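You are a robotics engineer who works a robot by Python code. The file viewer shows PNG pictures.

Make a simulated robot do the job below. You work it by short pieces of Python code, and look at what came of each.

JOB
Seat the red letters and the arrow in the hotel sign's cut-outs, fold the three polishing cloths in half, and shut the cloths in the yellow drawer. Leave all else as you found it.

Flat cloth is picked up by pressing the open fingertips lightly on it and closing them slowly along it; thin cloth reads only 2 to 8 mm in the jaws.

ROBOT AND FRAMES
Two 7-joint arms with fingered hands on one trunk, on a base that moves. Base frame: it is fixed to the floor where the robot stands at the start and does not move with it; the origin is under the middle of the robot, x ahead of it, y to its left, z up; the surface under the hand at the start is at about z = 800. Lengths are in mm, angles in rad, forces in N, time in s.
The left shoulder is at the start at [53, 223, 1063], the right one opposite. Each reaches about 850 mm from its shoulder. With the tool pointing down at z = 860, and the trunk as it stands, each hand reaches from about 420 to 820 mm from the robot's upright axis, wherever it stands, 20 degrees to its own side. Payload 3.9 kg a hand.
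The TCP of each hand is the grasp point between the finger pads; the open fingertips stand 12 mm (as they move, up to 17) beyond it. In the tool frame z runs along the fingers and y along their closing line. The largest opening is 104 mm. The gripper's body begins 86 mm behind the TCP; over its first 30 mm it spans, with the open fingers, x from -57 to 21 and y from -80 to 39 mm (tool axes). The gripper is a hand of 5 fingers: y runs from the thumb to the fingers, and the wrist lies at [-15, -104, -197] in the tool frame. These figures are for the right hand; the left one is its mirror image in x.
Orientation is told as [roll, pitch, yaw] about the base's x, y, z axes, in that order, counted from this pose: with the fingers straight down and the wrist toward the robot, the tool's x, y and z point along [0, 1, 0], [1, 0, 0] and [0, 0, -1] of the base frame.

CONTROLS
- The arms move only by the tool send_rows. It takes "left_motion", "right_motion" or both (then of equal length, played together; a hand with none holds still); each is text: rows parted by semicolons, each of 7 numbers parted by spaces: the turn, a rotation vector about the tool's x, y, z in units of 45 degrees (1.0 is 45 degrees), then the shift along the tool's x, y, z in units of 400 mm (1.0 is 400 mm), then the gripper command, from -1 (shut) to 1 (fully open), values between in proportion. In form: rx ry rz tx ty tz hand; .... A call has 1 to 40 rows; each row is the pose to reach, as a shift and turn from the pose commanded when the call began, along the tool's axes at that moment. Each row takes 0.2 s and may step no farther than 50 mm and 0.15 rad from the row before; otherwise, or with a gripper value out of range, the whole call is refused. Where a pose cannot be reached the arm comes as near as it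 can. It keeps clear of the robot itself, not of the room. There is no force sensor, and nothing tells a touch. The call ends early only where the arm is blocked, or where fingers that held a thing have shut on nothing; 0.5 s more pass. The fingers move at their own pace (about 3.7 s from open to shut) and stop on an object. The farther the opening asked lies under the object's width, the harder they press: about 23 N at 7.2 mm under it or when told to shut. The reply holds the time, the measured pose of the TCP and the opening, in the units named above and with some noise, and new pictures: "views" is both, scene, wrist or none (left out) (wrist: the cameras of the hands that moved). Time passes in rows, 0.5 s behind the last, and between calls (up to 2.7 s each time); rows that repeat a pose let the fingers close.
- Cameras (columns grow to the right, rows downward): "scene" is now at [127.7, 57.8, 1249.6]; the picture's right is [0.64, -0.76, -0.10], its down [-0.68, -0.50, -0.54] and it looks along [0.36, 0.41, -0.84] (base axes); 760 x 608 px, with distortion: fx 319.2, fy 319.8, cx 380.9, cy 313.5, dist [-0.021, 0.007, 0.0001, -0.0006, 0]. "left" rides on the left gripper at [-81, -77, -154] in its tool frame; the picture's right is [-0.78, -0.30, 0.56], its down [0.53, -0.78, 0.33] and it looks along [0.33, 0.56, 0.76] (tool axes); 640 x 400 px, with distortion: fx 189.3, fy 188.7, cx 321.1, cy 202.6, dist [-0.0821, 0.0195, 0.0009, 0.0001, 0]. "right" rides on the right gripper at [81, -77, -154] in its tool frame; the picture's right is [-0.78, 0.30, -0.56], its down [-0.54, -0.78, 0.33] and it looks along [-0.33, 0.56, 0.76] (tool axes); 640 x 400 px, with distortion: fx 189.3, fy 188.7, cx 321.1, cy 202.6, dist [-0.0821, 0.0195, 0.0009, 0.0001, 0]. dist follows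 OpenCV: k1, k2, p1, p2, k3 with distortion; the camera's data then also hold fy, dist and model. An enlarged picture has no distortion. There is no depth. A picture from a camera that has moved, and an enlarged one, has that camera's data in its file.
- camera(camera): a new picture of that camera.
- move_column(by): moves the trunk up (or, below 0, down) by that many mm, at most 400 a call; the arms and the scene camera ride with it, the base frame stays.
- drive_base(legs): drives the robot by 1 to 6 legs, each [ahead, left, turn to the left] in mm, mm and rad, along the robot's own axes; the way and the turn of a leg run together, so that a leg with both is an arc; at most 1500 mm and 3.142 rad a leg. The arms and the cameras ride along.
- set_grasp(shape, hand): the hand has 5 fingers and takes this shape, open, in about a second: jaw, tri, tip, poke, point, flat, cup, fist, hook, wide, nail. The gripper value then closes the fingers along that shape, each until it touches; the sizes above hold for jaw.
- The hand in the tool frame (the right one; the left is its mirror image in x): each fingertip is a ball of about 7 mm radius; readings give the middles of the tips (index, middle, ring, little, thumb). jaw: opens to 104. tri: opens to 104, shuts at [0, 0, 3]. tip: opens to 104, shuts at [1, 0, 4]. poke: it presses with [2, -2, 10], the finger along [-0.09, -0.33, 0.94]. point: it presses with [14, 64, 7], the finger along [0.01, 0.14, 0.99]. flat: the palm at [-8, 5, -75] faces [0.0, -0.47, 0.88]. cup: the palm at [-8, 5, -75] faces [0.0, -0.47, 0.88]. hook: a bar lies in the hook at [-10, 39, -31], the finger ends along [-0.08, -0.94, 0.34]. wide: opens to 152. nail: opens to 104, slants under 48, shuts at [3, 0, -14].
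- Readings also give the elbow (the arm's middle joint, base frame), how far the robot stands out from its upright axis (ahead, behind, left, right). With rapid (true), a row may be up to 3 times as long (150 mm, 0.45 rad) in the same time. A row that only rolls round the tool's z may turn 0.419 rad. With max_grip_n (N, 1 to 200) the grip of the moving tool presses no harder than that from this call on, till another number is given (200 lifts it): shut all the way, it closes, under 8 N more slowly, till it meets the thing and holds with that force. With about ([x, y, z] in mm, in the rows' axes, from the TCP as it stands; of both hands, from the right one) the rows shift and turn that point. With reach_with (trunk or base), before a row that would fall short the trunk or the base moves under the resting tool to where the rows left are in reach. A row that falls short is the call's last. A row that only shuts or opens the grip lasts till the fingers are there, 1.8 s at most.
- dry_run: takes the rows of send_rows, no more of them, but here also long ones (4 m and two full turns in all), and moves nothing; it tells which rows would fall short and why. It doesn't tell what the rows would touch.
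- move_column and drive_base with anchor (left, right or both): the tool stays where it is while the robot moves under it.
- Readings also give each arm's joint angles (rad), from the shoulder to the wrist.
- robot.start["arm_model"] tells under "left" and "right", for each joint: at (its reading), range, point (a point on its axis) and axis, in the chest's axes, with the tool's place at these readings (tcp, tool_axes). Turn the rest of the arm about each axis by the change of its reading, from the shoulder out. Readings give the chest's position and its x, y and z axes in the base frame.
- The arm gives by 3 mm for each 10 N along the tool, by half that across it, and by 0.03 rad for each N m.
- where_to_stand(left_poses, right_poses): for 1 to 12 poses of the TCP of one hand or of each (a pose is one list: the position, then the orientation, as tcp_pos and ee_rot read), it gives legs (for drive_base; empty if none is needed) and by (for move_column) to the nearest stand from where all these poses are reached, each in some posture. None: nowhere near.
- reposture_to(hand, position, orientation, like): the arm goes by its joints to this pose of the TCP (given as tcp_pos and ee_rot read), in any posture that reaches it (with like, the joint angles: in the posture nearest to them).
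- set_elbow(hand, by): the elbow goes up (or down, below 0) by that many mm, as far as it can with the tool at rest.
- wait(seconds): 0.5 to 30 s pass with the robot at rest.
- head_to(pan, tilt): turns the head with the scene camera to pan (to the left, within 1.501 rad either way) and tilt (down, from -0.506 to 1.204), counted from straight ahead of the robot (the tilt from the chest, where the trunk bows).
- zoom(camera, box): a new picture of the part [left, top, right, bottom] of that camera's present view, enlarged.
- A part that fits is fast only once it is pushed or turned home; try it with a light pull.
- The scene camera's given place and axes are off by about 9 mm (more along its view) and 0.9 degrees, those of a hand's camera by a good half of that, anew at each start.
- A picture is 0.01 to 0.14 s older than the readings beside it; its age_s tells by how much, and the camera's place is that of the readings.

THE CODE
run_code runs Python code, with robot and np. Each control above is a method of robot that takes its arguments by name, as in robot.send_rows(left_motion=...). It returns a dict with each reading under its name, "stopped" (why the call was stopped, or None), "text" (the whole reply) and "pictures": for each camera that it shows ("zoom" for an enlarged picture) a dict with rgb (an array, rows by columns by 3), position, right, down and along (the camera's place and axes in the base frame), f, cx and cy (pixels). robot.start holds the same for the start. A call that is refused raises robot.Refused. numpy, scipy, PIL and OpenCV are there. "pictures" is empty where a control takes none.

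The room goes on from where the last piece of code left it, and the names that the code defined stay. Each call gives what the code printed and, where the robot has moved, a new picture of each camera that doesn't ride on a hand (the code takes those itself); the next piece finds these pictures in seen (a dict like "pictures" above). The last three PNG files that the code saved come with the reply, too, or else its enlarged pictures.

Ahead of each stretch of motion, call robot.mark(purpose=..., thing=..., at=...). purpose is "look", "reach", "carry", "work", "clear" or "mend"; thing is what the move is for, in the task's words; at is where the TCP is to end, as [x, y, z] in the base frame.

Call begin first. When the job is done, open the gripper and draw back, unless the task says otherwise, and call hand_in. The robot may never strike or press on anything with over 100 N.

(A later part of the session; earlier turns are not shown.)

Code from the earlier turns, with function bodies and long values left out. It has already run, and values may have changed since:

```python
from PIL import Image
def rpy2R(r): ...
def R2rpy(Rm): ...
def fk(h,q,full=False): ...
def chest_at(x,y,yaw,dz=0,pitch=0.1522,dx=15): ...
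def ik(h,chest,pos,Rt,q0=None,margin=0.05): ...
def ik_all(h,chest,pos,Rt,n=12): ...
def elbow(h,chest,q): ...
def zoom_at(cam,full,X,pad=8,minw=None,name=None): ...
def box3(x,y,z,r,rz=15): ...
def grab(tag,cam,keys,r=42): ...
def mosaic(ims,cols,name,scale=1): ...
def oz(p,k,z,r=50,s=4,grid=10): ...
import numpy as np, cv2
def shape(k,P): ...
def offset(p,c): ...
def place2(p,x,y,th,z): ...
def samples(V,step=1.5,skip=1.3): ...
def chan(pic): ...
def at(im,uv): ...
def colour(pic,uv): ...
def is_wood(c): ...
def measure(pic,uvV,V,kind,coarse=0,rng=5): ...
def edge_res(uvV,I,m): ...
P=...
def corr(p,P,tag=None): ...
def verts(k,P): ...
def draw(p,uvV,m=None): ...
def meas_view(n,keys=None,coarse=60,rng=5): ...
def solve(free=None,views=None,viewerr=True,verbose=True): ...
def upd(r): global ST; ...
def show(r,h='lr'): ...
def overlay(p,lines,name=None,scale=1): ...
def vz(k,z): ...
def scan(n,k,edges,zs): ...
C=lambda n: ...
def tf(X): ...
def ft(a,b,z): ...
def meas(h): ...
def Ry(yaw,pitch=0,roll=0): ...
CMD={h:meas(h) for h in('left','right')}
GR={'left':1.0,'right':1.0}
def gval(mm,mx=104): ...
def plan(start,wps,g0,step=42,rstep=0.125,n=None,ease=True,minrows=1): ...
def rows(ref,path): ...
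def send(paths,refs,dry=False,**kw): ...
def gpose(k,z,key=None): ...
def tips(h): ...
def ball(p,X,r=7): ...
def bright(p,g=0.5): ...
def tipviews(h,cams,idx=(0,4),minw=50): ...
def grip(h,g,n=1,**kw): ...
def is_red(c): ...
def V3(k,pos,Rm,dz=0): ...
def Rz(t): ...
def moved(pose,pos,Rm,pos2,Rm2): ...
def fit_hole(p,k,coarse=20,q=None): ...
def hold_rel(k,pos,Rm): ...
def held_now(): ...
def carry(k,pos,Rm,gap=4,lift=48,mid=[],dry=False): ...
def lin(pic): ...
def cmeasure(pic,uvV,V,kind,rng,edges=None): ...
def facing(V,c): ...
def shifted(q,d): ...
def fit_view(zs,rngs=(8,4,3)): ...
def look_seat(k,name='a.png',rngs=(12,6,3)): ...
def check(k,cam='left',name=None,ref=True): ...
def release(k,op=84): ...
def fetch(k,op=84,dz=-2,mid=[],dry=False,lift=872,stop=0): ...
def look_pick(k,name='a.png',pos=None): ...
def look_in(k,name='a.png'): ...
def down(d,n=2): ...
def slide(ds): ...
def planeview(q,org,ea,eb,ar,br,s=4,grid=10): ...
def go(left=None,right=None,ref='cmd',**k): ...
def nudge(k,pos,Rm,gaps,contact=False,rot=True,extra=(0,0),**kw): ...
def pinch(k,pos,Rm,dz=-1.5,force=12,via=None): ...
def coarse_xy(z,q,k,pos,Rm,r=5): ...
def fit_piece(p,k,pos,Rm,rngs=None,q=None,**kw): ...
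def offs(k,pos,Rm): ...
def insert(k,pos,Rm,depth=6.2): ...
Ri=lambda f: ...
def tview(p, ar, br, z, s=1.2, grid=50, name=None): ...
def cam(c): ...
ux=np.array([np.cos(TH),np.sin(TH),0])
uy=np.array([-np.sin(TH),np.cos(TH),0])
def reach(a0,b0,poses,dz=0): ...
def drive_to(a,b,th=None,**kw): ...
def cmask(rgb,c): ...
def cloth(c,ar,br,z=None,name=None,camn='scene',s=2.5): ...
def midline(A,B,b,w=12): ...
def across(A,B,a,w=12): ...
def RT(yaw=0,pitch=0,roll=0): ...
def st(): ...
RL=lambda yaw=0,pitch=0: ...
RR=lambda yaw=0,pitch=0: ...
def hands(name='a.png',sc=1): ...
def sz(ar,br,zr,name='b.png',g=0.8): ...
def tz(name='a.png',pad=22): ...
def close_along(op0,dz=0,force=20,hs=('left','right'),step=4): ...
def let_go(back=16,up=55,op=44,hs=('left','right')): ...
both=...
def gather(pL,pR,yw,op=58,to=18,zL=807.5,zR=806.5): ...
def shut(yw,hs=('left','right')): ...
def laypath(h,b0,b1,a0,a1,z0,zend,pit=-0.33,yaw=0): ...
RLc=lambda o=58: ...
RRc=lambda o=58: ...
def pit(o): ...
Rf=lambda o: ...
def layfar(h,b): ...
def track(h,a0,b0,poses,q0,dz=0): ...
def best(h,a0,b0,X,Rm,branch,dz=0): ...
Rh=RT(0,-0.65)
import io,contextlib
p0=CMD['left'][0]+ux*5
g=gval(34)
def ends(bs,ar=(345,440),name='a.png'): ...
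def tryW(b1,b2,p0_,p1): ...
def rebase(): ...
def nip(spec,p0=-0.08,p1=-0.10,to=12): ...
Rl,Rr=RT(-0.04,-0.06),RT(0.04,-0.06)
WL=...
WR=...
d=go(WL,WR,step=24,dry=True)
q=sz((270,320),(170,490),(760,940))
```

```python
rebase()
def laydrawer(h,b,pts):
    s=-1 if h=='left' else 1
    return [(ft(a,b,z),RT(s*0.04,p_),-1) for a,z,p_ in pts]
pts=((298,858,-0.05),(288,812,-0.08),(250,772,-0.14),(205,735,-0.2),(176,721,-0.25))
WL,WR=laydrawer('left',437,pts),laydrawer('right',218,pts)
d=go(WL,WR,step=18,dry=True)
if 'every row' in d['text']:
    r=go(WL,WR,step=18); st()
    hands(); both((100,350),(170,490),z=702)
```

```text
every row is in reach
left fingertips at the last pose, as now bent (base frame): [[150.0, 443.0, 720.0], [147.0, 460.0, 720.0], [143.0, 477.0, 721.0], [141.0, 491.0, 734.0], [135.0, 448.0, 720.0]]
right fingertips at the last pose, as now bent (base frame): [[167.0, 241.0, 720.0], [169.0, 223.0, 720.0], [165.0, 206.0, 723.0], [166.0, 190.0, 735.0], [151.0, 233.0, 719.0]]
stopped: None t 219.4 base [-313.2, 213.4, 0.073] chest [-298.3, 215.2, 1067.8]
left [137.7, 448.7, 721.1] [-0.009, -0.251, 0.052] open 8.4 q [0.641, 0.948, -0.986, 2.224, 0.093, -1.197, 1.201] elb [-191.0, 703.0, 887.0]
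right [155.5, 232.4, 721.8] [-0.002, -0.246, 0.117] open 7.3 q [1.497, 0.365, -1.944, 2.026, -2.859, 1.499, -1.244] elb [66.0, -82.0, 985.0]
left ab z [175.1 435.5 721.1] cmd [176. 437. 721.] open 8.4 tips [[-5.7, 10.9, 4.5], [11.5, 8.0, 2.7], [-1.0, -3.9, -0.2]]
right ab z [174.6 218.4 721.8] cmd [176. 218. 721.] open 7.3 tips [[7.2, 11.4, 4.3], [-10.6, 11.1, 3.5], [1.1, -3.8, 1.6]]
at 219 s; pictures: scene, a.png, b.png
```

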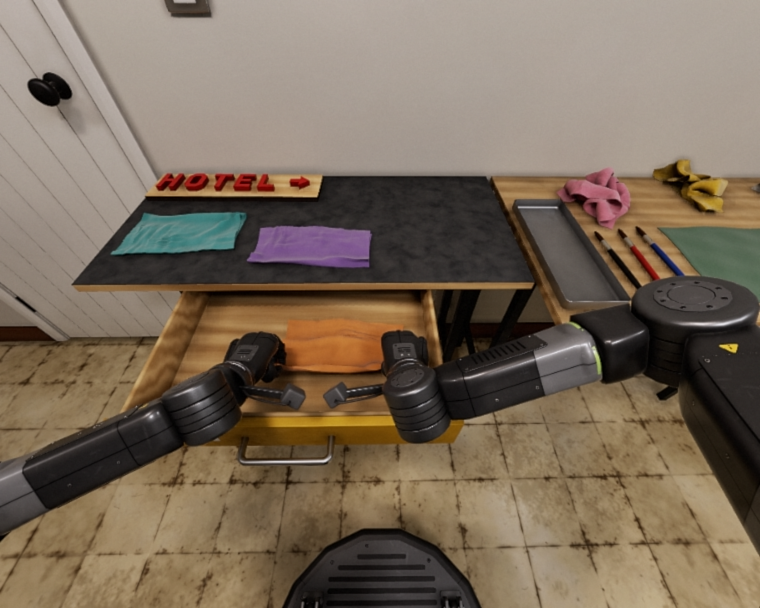

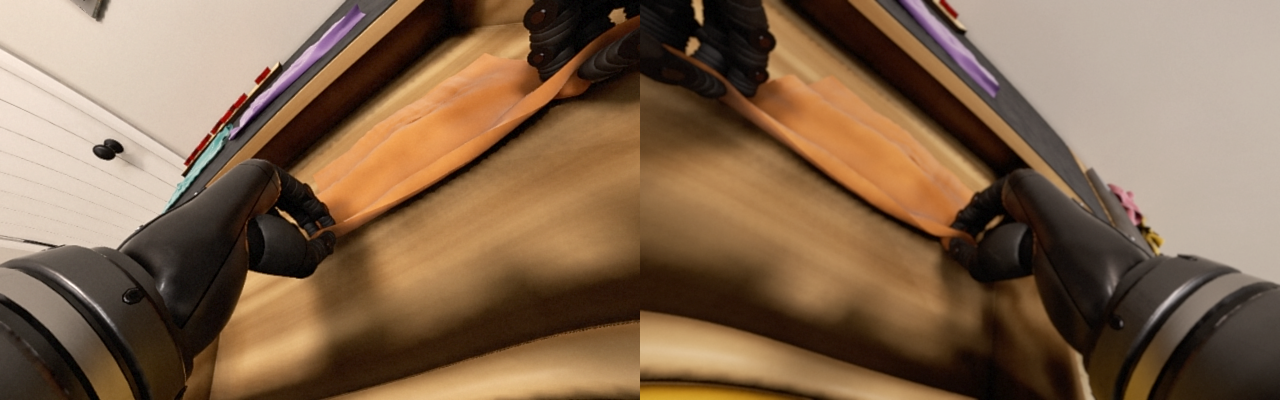

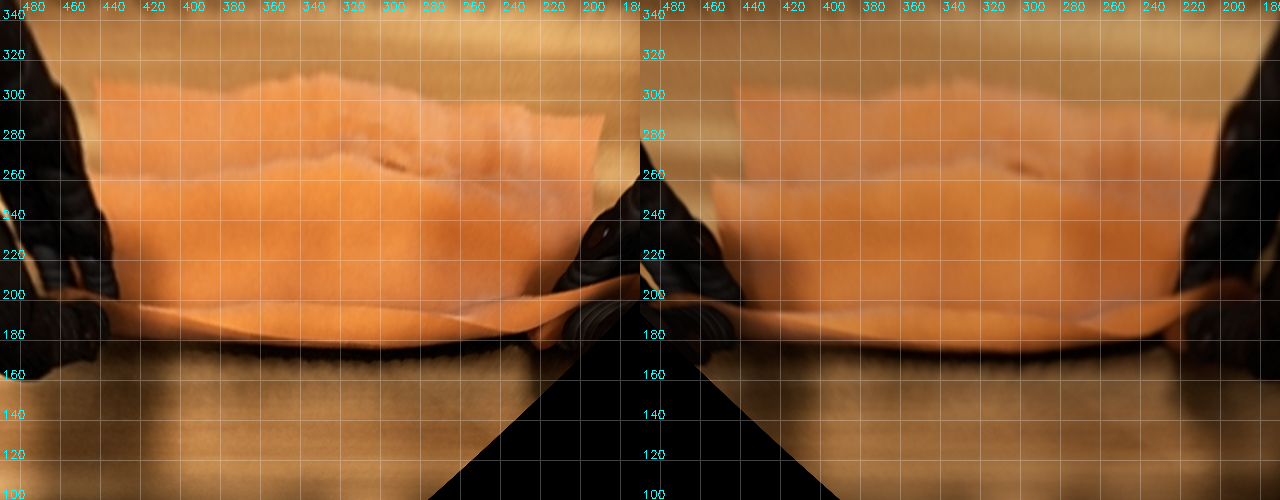

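```python
robot.mark(purpose='clear',thing='orange polishing cloth',at=ft(185,437,760).round().tolist())
paths={}
for h,s in(('left',-1),('right',1)):
    p,Rm=CMD[h]; g=gval(40)
    paths[h]=[(p+[0,0,3],Rm,gval(26)),(p-ux*3+[0,0,7],RT(s*.04,-0.23),g),(p-ux*7+[0,0,14],RT(s*.04,-0.2),g),(p-ux*6+[0,0,28],RT(s*.04,-0.14),g),(p+ux*10+[0,0,42],RT(s*.04,-0.06),g)]
d=send(paths,dict(CMD),dry=True)
if 'every row' in d['text']:
    r=send(paths,dict(CMD)); st(); hands(); both((100,350),(170,490),z=702); cloth('orange',(120,340),(170,490),z=702,name='c.png',s=3)
```

```text
every row is in reach
left fingertips at the last pose, as now bent (base frame): [[160.0, 444.0, 760.0], [157.0, 461.0, 760.0], [153.0, 478.0, 762.0], [153.0, 492.0, 775.0], [145.0, 449.0, 763.0]]
right fingertips at the last pose, as now bent (base frame): [[176.0, 242.0, 760.0], [178.0, 224.0, 760.0], [175.0, 207.0, 764.0], [178.0, 192.0, 776.0], [162.0, 234.0, 762.0]]
stopped: None t 220.9 base [-313.2, 213.4, 0.073] chest [-297.9, 215.1, 1067.9]
left [148.6, 449.7, 763.0] [-0.009, -0.059, 0.051] open 39.8 q [0.841, 0.906, -0.918, 2.185, 0.501, -1.389, 1.031] elb [-150.0, 698.0, 905.0]
right [166.3, 233.2, 764.2] [0.002, -0.054, 0.117] open 39.2 q [1.611, 0.398, -1.803, 1.988, -2.492, 1.419, -1.426] elb [70.0, -90.9, 1023.0]
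left ab z [186.  435.6 763. ] cmd [186. 437. 763.] open 39.8 tips [[-6.1, 27.6, 4.2], [10.9, 27.3, 3.9], [0.3, -27.9, 3.3]]
right ab z [185.4 218.3 764.2] cmd [186. 218. 763.] open 39.2 tips [[6.2, 26.9, 3.8], [-10.4, 26.5, 4.5], [-0.6, -27.5, 2.5]]
orange {'FL': (318.0, 455.0), 'FR': (329.0, 235.0), 'NR': (120.0, 170.0), 'NL': (120.0, 490.0)} area 42173
at 221 s; pictures: scene, a.png, b.png, c.png
```

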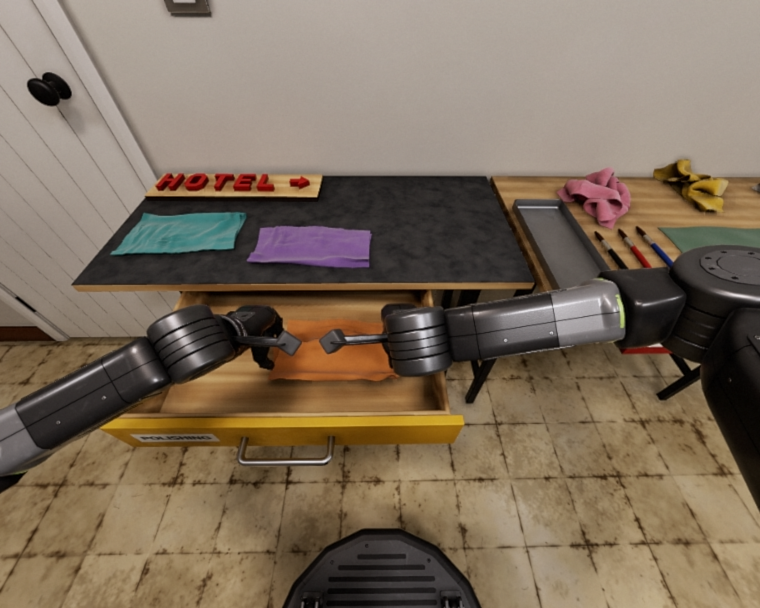

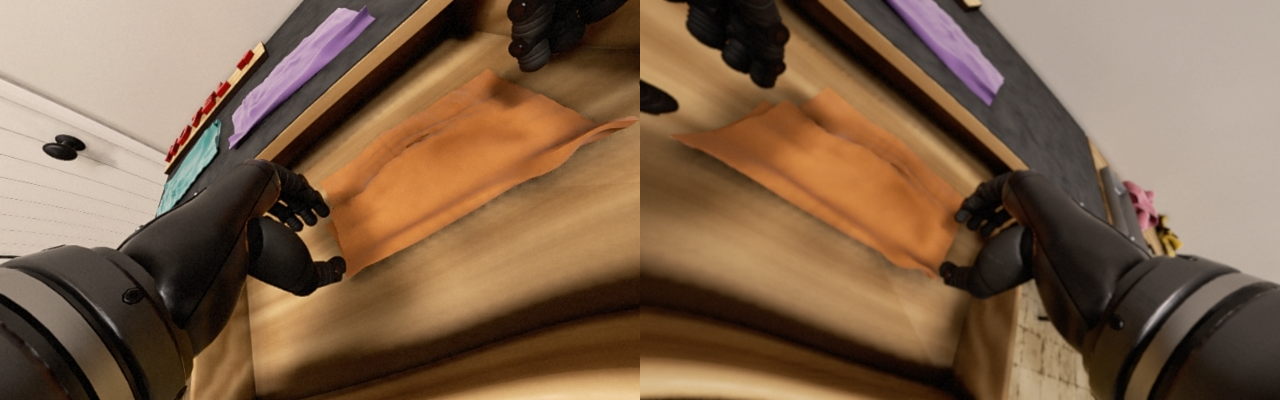

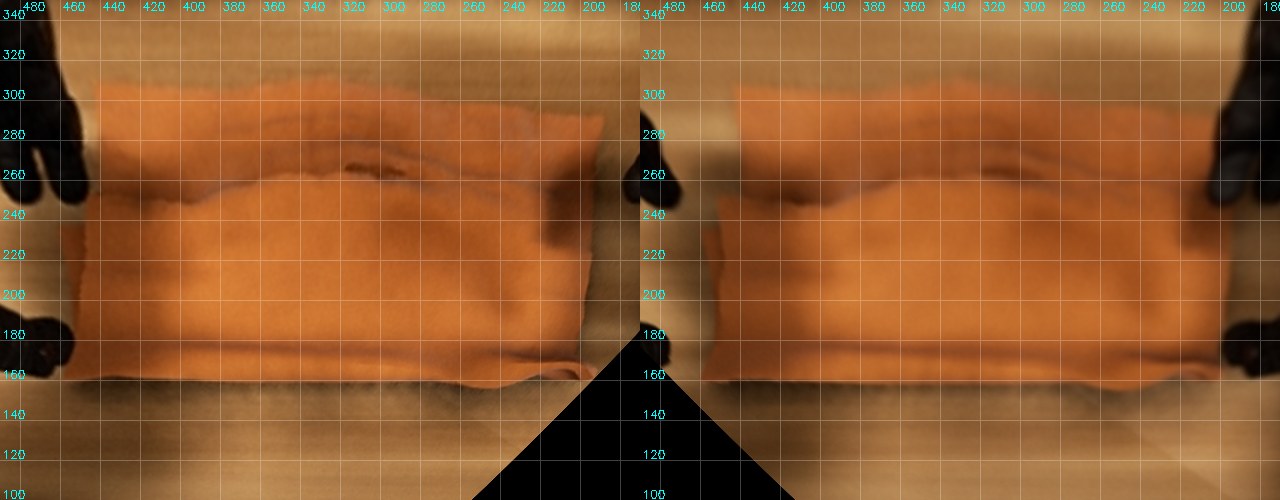

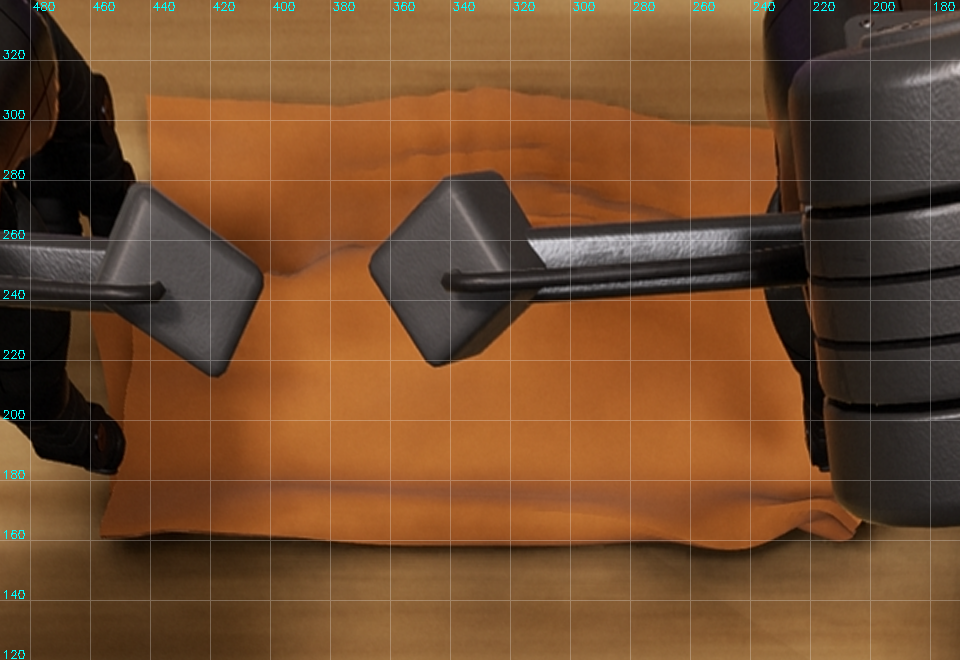

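```python
ims=[]
for h,b in(('left',445),('right',445),('left',205),('right',205)):
    z=zoom_at(h,cam(h),[ft(a,bb,zz) for a in(160,310) for bb in(b-25,b+25) for zz in(700,715)],pad=3); ims.append(bright(corr(z,P),0.8)['rgb'])
mosaic(ims,2,'a.png')
```

```text
at 221 s; pictures: a.png
```

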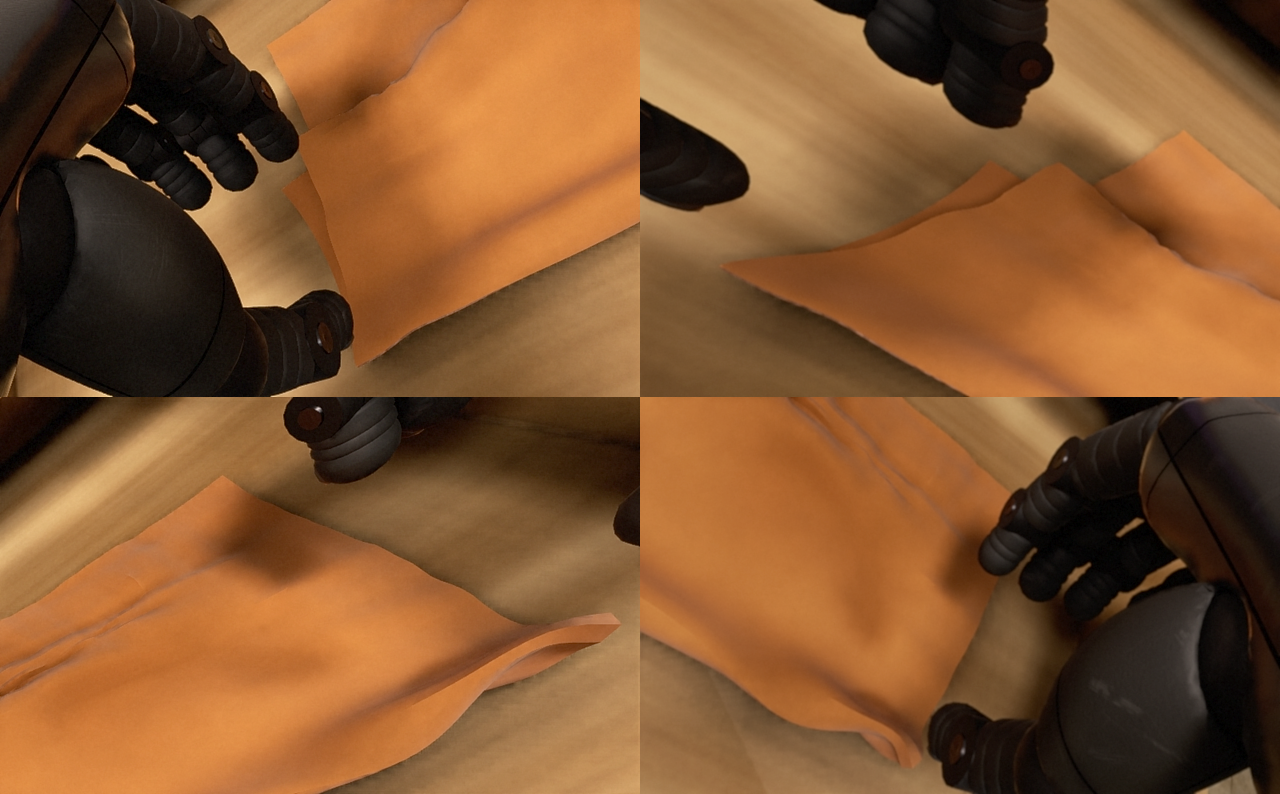

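```python
rebase()
robot.mark(purpose='mend',thing='orange polishing cloth',at=ft(210,431,711).round().tolist())
sp={'left':(211,431,40,-0.05),'right':(196,220,34,0.05)}
paths={h:[(ft(a,b,z),RT(yw_,pit(op)),gval(op)) for z in(748,730,719,713,709)] for h,(a,b,op,yw_) in sp.items()}
d=send(paths,dict(CMD),dry=True)
if 'every row' in d['text']: r=send(paths,dict(CMD),max_grip_n=12); st(); tz(pad=45)
```

```text
every row is in reach
left fingertips at the last pose, as now bent (base frame): [[201.0, 442.0, 706.0], [200.0, 459.0, 706.0], [200.0, 476.0, 709.0], [201.0, 491.0, 721.0], [146.0, 446.0, 705.0]]
right fingertips at the last pose, as now bent (base frame): [[202.0, 245.0, 705.0], [204.0, 228.0, 705.0], [207.0, 213.0, 709.0], [211.0, 197.0, 721.0], [148.0, 232.0, 705.0]]
stopped: None t 222.4 base [-313.2, 213.4, 0.073] chest [-298.3, 215.1, 1068.4]
left [173.7, 447.0, 709.2] [-0.007, -0.024, 0.04] open 39.8 q [0.819, 0.833, -0.979, 1.998, 0.454, -1.264, 0.988] elb [-142.0, 681.0, 887.0]
right [176.0, 235.5, 708.6] [0.002, -0.028, 0.126] open 35.0 q [1.518, 0.372, -1.859, 1.864, -2.571, 1.312, -1.433] elb [67.0, -84.0, 994.0]
left ab z [210.8 430.7 709.2] cmd [211. 431. 709.] open 39.8 tips [[-6.1, 27.6, 4.2], [10.9, 27.3, 3.9], [0.3, -27.9, 3.3]]
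right ab z [195.2 219.8 708.6] cmd [196. 220. 709.] open 35.0 tips [[6.2, 24.7, 4.0], [-11.1, 24.0, 3.9], [0.1, -25.1, 3.5]]
at 222 s; pictures: scene, a.png
```

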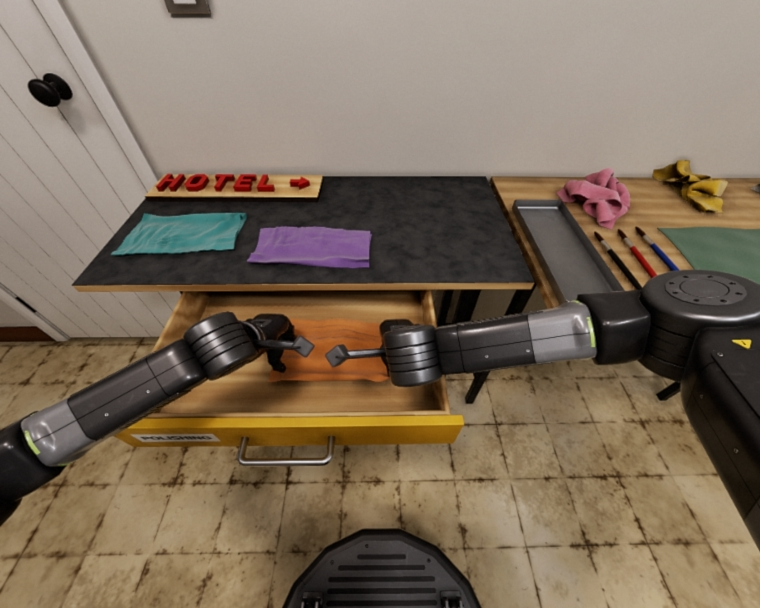

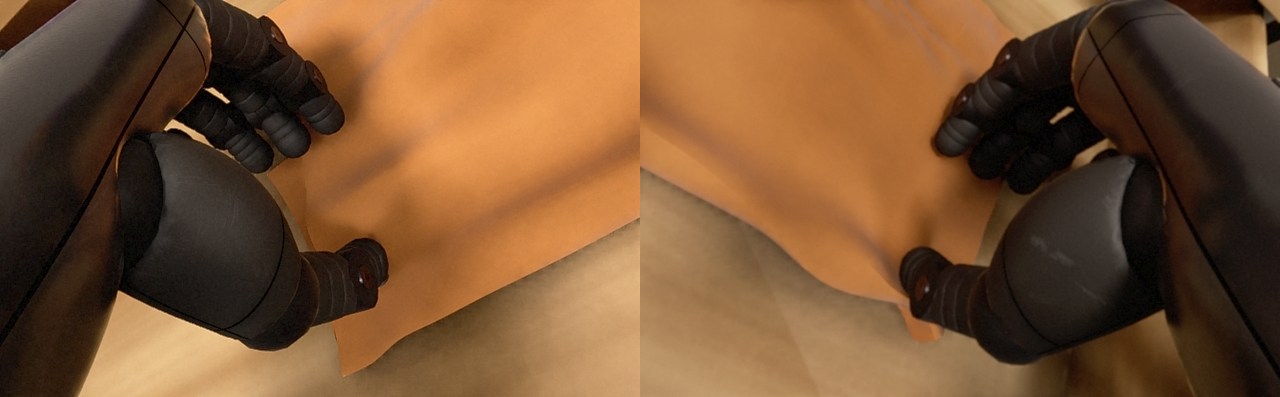

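```python
def press(hs=('left','right'),give=2.6,maxd=12):
    tot={h:0 for h in hs}
    for i in range(5):
        dz={h:(lambda e:0 if e>give-0.6 else (3.5 if e<0.8 else give-e+0.3))(meas(h)[0][2]-CMD[h][0][2]) for h in hs}
        if all(v==0 for v in dz.values()) or max(tot.values())>maxd: break
        with contextlib.redirect_stdout(io.StringIO()):
            send({h:[(CMD[h][0]-[0,0,dz[h]],CMD[h][1],GR[h])] for h in hs},dict(CMD))
        for h in hs: tot[h]+=dz[h]
        print({h:(round(meas(h)[0][2],1),round(CMD[h][0][2],1)) for h in hs})
press(); st(); tz(pad=45)
```

```text
{'left': (np.float64(708.8), np.float64(705.5)), 'right': (np.float64(708.0), np.float64(705.5))}
left ab z [210.7 431.  708.8] cmd [211.  431.  705.5] open 40.0 tips [[-6.1, 27.6, 4.2], [10.9, 27.3, 3.9], [0.3, -27.9, 3.3]]
right ab z [195.1 220.4 708. ] cmd [196.  220.  705.5] open 35.3 tips [[6.2, 24.7, 4.0], [-11.1, 24.0, 3.9], [0.1, -25.1, 3.5]]
at 223 s; pictures: scene, a.png
```

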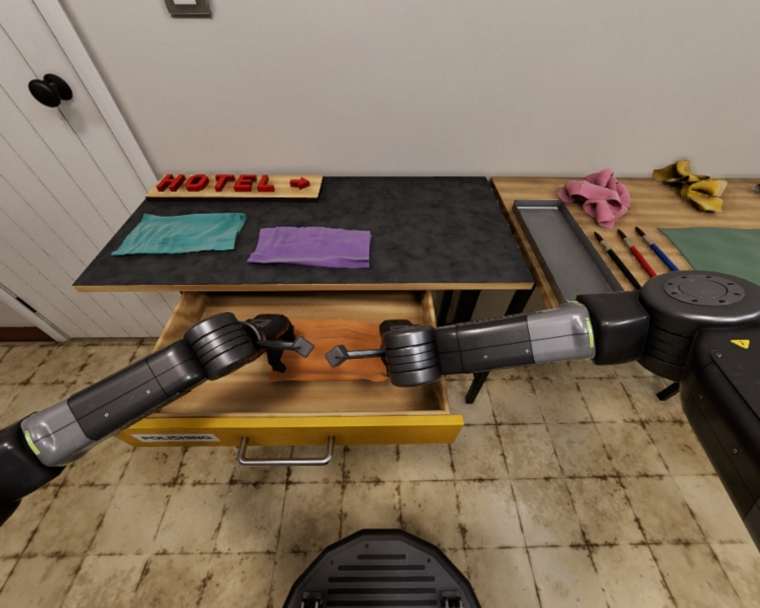

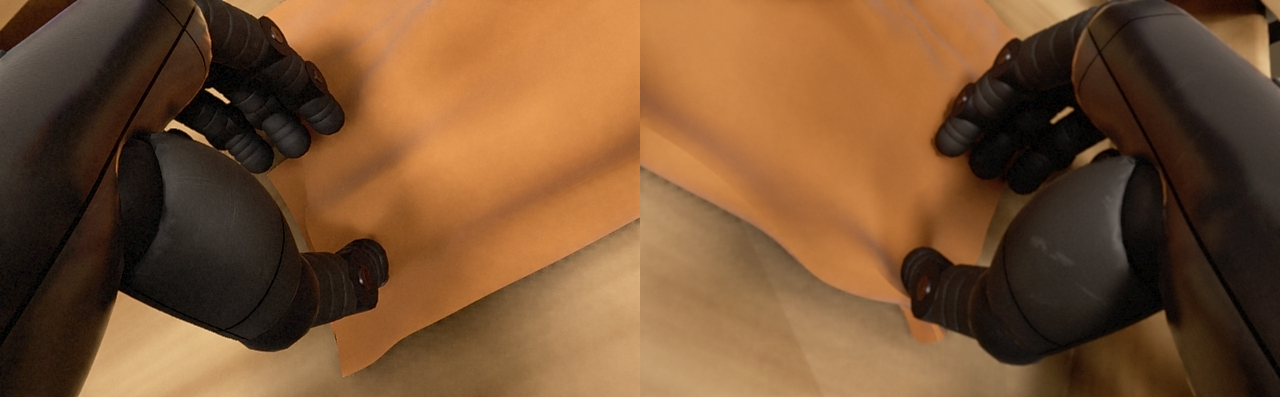

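```python
ZF=697
paths={}
for h,(a,b,op,yw_) in sp.items():
    ops=list(np.arange(op-4,15,-4)); ops=[op]*(6-len(ops))+ops; p=CMD[h][0]-[0,0,0.5]
    paths[h]=[(p,RT(yw_,pit(o)),gval(o)) for o in ops]
r=send(paths,dict(CMD)); st(); tz(pad=55); both((100,350),(170,490),z=ZF+4)
```

```text
stopped: None t 224.5 base [-313.2, 213.4, 0.073] chest [-298.5, 215.1, 1068.4]
left [173.7, 447.2, 706.3] [-0.002, -0.061, 0.037] open 18.2 q [0.794, 0.838, -0.983, 2.011, 0.398, -1.239, 1.007] elb [-147.0, 682.0, 884.0]
right [176.0, 235.5, 705.7] [0.002, -0.051, 0.126] open 18.8 q [1.508, 0.37, -1.869, 1.868, -2.608, 1.316, -1.415] elb [67.0, -83.0, 991.0]
left ab z [210.8 430.9 706.3] cmd [211. 431. 705.] open 18.2 tips [[-6.5, 12.1, 2.4], [11.3, 14.6, 1.5], [-2.5, -4.4, -1.2]]
right ab z [195.2 219.8 705.7] cmd [196. 220. 705.] open 18.8 tips [[6.0, 12.3, 1.9], [-10.4, 15.3, 3.2], [1.6, -4.7, -1.0]]
at 225 s; pictures: scene, a.png, b.png
```

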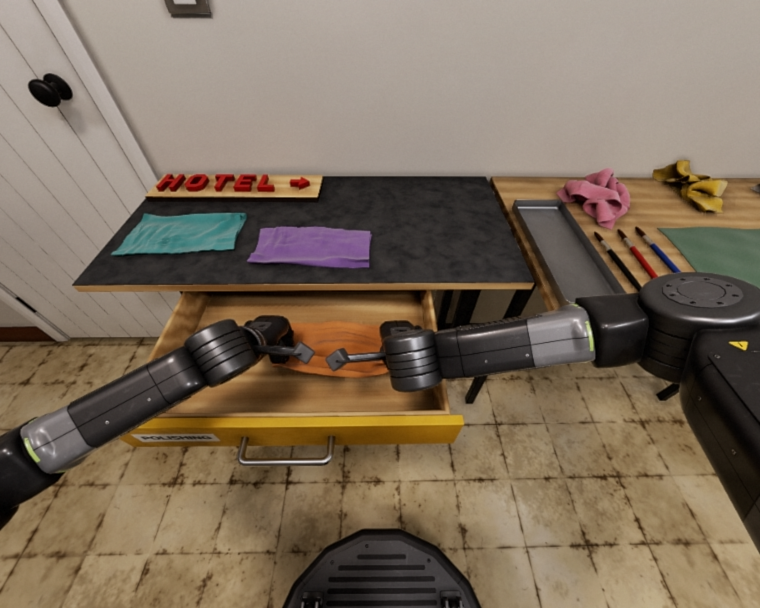

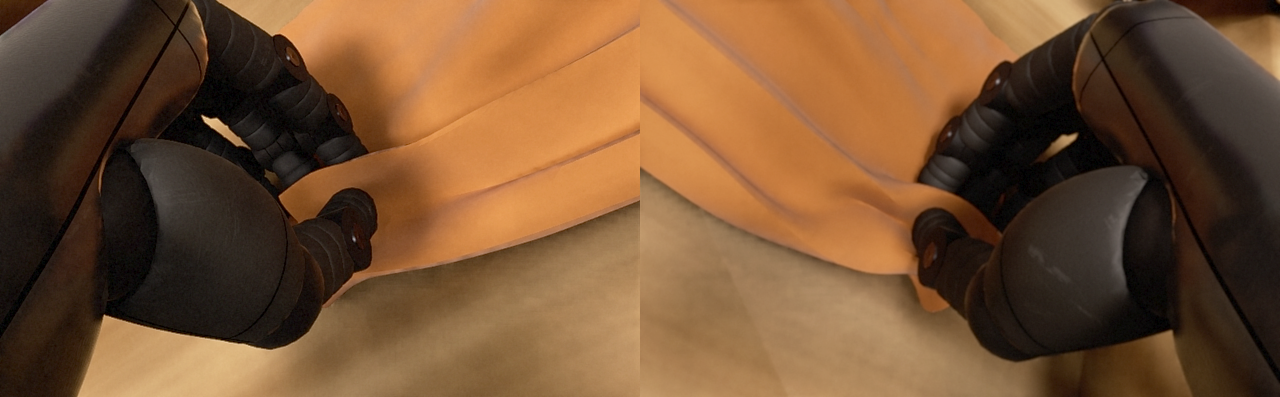

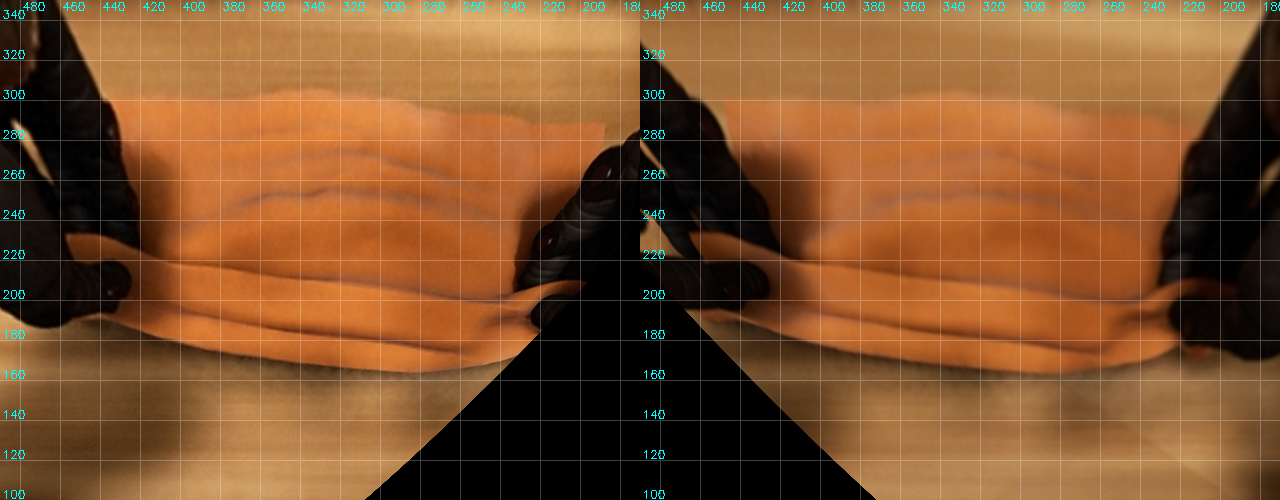

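```python
paths={h:[(CMD[h][0]+[0,0,1],RT(sp[h][3],-0.08),-1)]+[(CMD[h][0]+[0,0,dz],RT(sp[h][3],-0.08),-1) for dz in(8,18,30,42)] for h in sp}
r=send(paths,dict(CMD),max_grip_n=12); st()
ims=[]
for h,b in(('left',445),('right',445),('left',205),('right',205)):
    z=zoom_at(h,cam(h),[ft(a,bb,zz) for a in(160,300) for bb in(b-25,b+25) for zz in(700,745)],pad=3); ims.append(bright(corr(z,P),0.8)['rgb'])
mosaic(ims,2,'a.png'); sz((150,310),(180,480),(697,760));
```

```text
stopped: None t 226.3 base [-313.2, 213.4, 0.073] chest [-298.3, 215.2, 1068.3]
left [172.9, 447.4, 746.8] [-0.002, -0.082, 0.038] open 8.7 q [0.841, 0.859, -0.939, 2.089, 0.452, -1.318, 0.997] elb [-142.0, 688.0, 896.0]
right [175.7, 236.2, 747.1] [-0.002, -0.075, 0.129] open 9.0 q [1.578, 0.386, -1.829, 1.943, -2.553, 1.379, -1.429] elb [70.0, -88.0, 1013.0]
left ab z [210.  431.2 746.8] cmd [211. 431. 747.] open 8.7 tips [[-6.1, 11.2, 2.1], [10.4, 10.0, 2.5], [-0.5, -4.8, 1.0]]
right ab z [195.  220.5 747.1] cmd [196. 220. 747.] open 9.0 tips [[5.8, 10.0, 2.9], [-10.2, 10.3, 3.0], [0.7, -5.0, 0.1]]
at 226 s; pictures: scene, a.png, b.png
```

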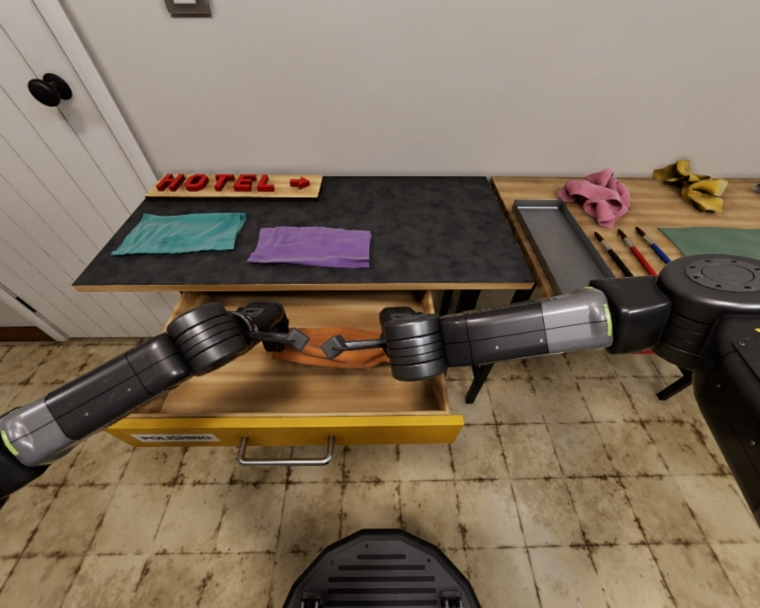

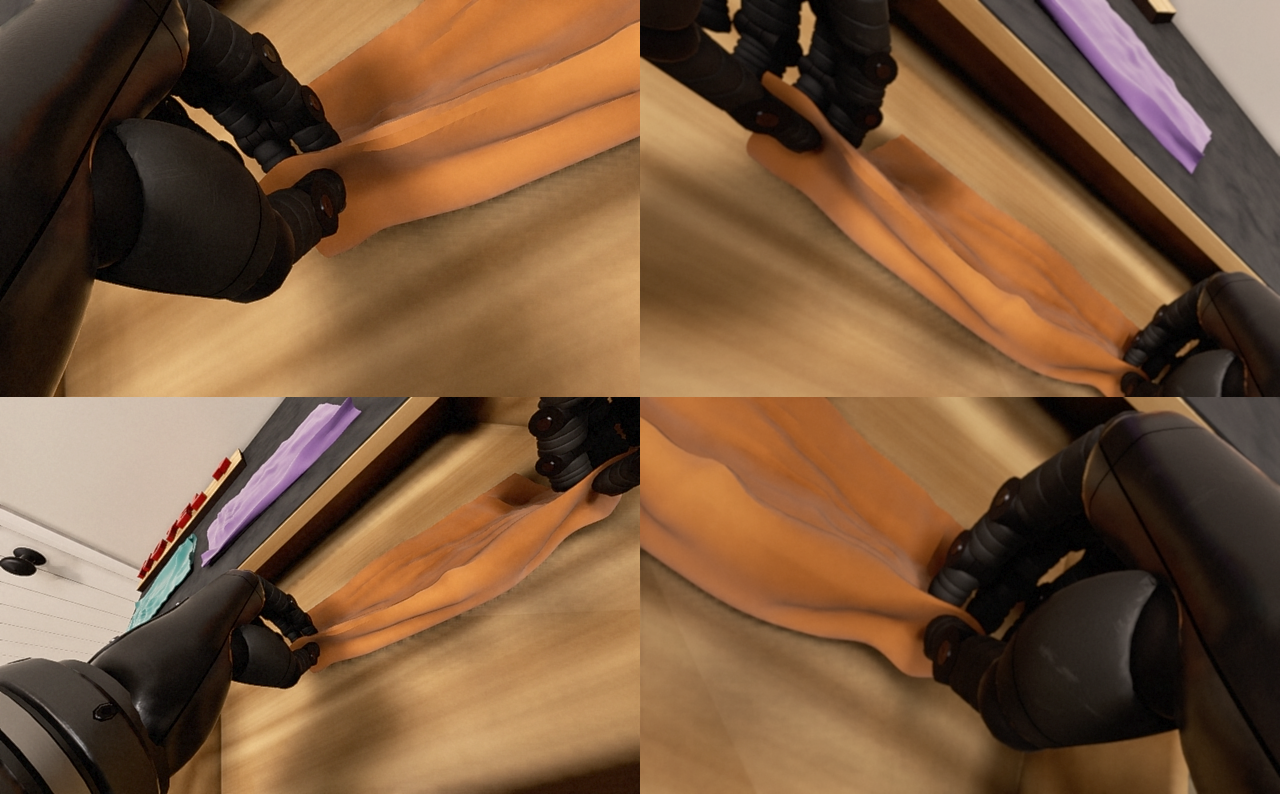

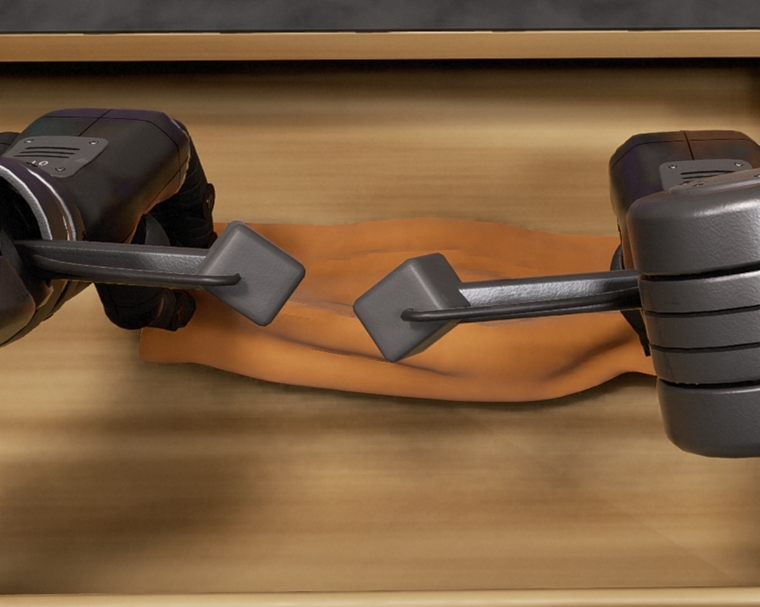

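```python
Rl,Rr=RT(-0.05,-0.06),RT(0.05,-0.06)
r=go([(ft(225,434,810),Rl,-1),(ft(285,436,880),Rl,-1)],[(ft(218,219,810),Rr,-1),(ft(285,218,880),Rr,-1)],step=20); st()
hands(); q=sz((260,320),(170,490),(700,900));
Image.fromarray(planeview(q,ft(285,0,0),-uy,np.array([0,0,-1.]),(-490,-160),(-900,-690),s=3,grid=20)).save('c.png')
```

```text
stopped: None t 228.9 base [-313.2, 213.4, 0.073] chest [-297.2, 215.1, 1068.0]
left [247.0, 459.1, 880.2] [-0.005, -0.063, 0.038] open 8.7 q [1.201, 0.74, -0.838, 1.874, 0.757, -1.522, 0.785] elb [-68.0, 665.0, 949.0]
right [265.9, 240.6, 879.2] [-0.002, -0.054, 0.129] open 6.4 q [1.805, 0.372, -1.646, 1.682, -2.185, 1.326, -1.784] elb [74.0, -83.0, 1087.0]
left ab z [284.9 436.6 880.2] cmd [285. 436. 880.] open 8.7 tips [[-6.1, 11.2, 2.1], [10.4, 10.0, 2.5], [-0.5, -4.8, 1.0]]
right ab z [285.3 217.3 879.2] cmd [285. 218. 880.] open 6.4 tips [[5.2, 9.7, 4.2], [-10.2, 10.3, 3.0], [0.6, -5.3, 1.1]]
at 229 s; pictures: scene, a.png, b.png, c.png
```

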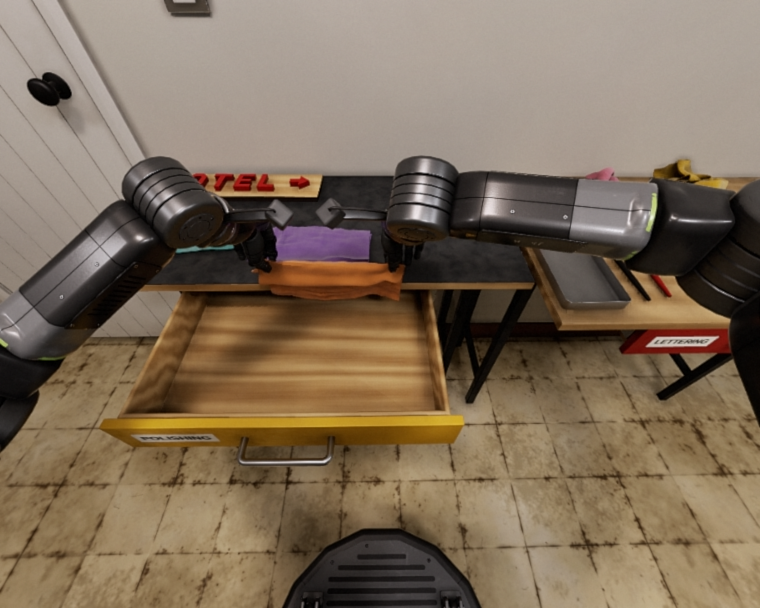

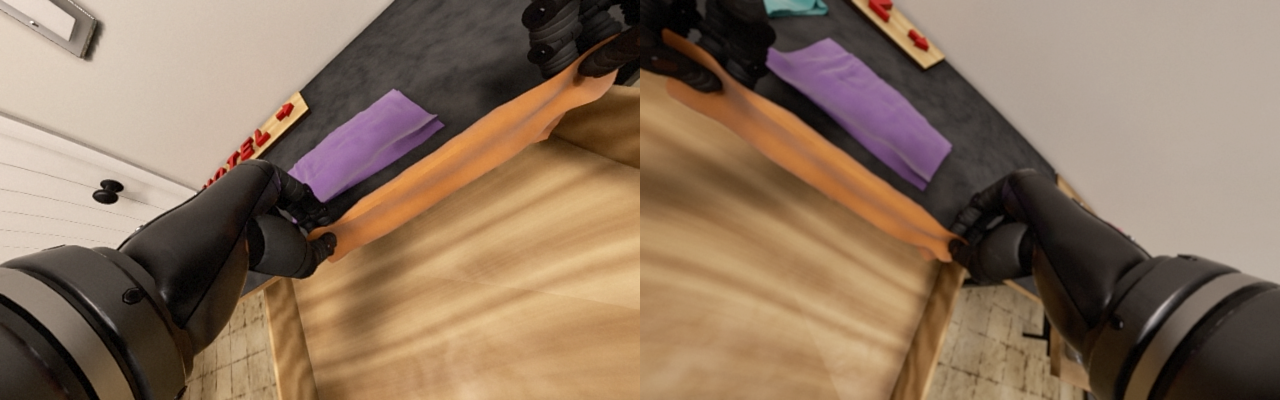

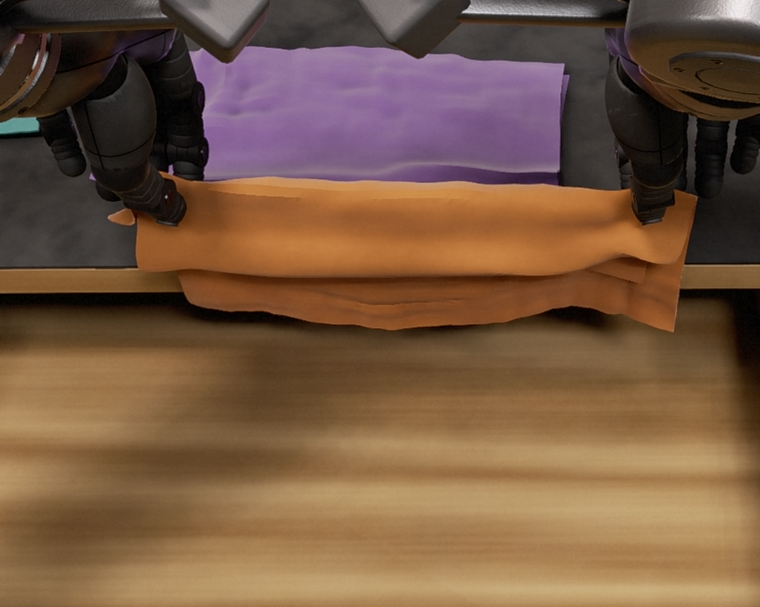

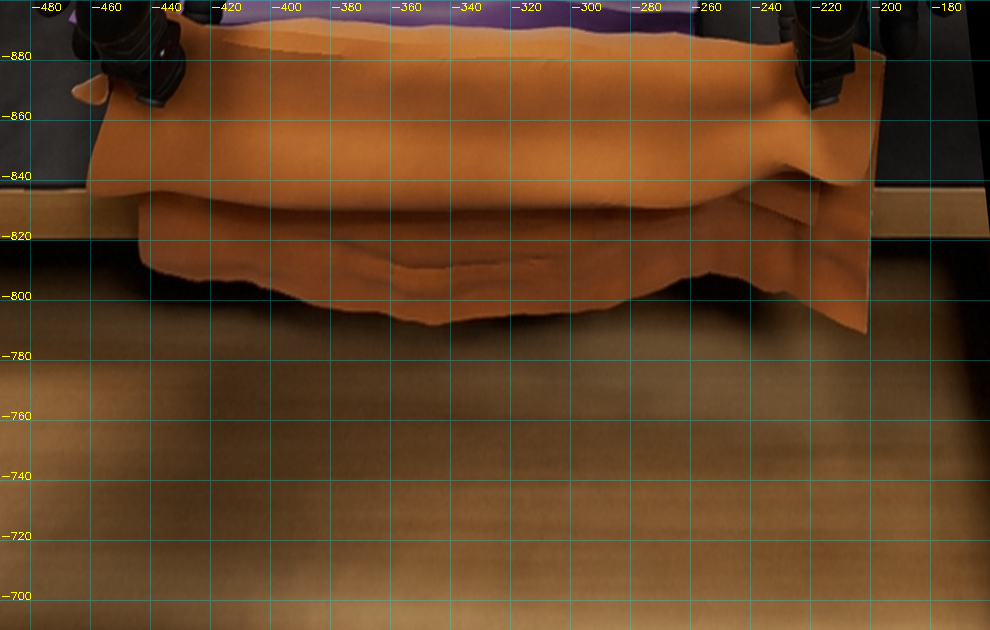

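```python
rebase()
pts=((185,858,-0.06),(128,812,-0.04),(150,785,0.0),(200,745,0.05),(240,722,0.08),(252,719,0.08))
WL,WR=laydrawer('left',436,pts),laydrawer('right',219,pts)
d=go(WL,WR,step=20,dry=True)
if 'every row' in d['text']:
    robot.mark(purpose='mend',thing='orange polishing cloth',at=ft(252,436,719).round().tolist())
    r=go(WL,WR,step=20); st()
    paths={}
    for h,s in(('left',-1),('right',1)):
        p,Rm=CMD[h]; g=gval(34)
        paths[h]=[(p+[0,0,3],Rm,gval(24)),(p+ux*3+[0,0,8],RT(s*.04,0.06),g),(p+ux*4+[0,0,18],RT(s*.04,0.03),g),(p+[0,0,36],RT(s*.04,0),g),(p-ux*30+[0,0,46],RT(s*.04,-0.02),g),(p-ux*60+[0,0,44],RT(s*.04,-0.03),g)]
    if not r['stopped']: r=send(paths,dict(CMD)); st()
    hands(); both((100,350),(170,490),z=ZF+3)
```

```text
every row is in reach
left fingertips at the last pose, as now bent (base frame): [[225.0, 450.0, 715.0], [223.0, 467.0, 715.0], [220.0, 484.0, 718.0], [222.0, 498.0, 730.0], [209.0, 454.0, 718.0]]
right fingertips at the last pose, as now bent (base frame): [[241.0, 247.0, 714.0], [243.0, 230.0, 715.0], [241.0, 214.0, 718.0], [245.0, 199.0, 730.0], [226.0, 240.0, 718.0]]
stopped: None t 233.3 base [-313.2, 213.4, 0.073] chest [-297.8, 215.1, 1068.4]
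left [213.7, 455.0, 718.8] [-0.007, 0.084, 0.049] open 8.7 q [0.942, 0.742, -0.953, 1.796, 0.632, -1.319, 0.84] elb [-105.0, 662.0, 894.0]
right [232.0, 239.9, 719.0] [0.0, 0.085, 0.12] open 6.4 q [1.571, 0.326, -1.803, 1.604, -2.313, 1.18, -1.676] elb [74.0, -69.0, 1011.0]
left ab z [251.3 435.3 718.8] cmd [252. 436. 719.] open 8.7 tips [[-6.1, 11.2, 2.1], [10.4, 10.0, 2.5], [-0.5, -4.8, 1.0]]
right ab z [251.4 219.5 719. ] cmd [252. 219. 719.] open 6.4 tips [[5.2, 9.7, 4.2], [-10.2, 10.3, 3.0], [0.6, -5.3, 1.1]]
stopped: None t 235.1 base [-313.2, 213.4, 0.073] chest [-298.3, 215.2, 1068.4]
left [154.1, 450.4, 762.5] [-0.007, -0.03, 0.049] open 33.3 q [0.869, 0.892, -0.923, 2.149, 0.543, -1.395, 1.009] elb [-143.0, 695.0, 907.0]
right [172.6, 235.0, 763.5] [0.0, -0.03, 0.119] open 34.7 q [1.625, 0.389, -1.808, 1.95, -2.45, 1.384, -1.45] elb [71.0, -89.0, 1028.0]
left ab z [191.6 435.8 762.5] cmd [192. 436. 763.] open 33.3 tips [[-5.8, 24.2, 4.0], [11.3, 23.9, 4.2], [0.0, -25.2, 2.8]]
right ab z [191.8 219.6 763.5] cmd [192. 219. 763.] open 34.7 tips [[6.1, 23.7, 3.3], [-10.8, 23.8, 3.9], [0.5, -24.9, 2.9]]
at 235 s; pictures: scene, a.png, b.png
```

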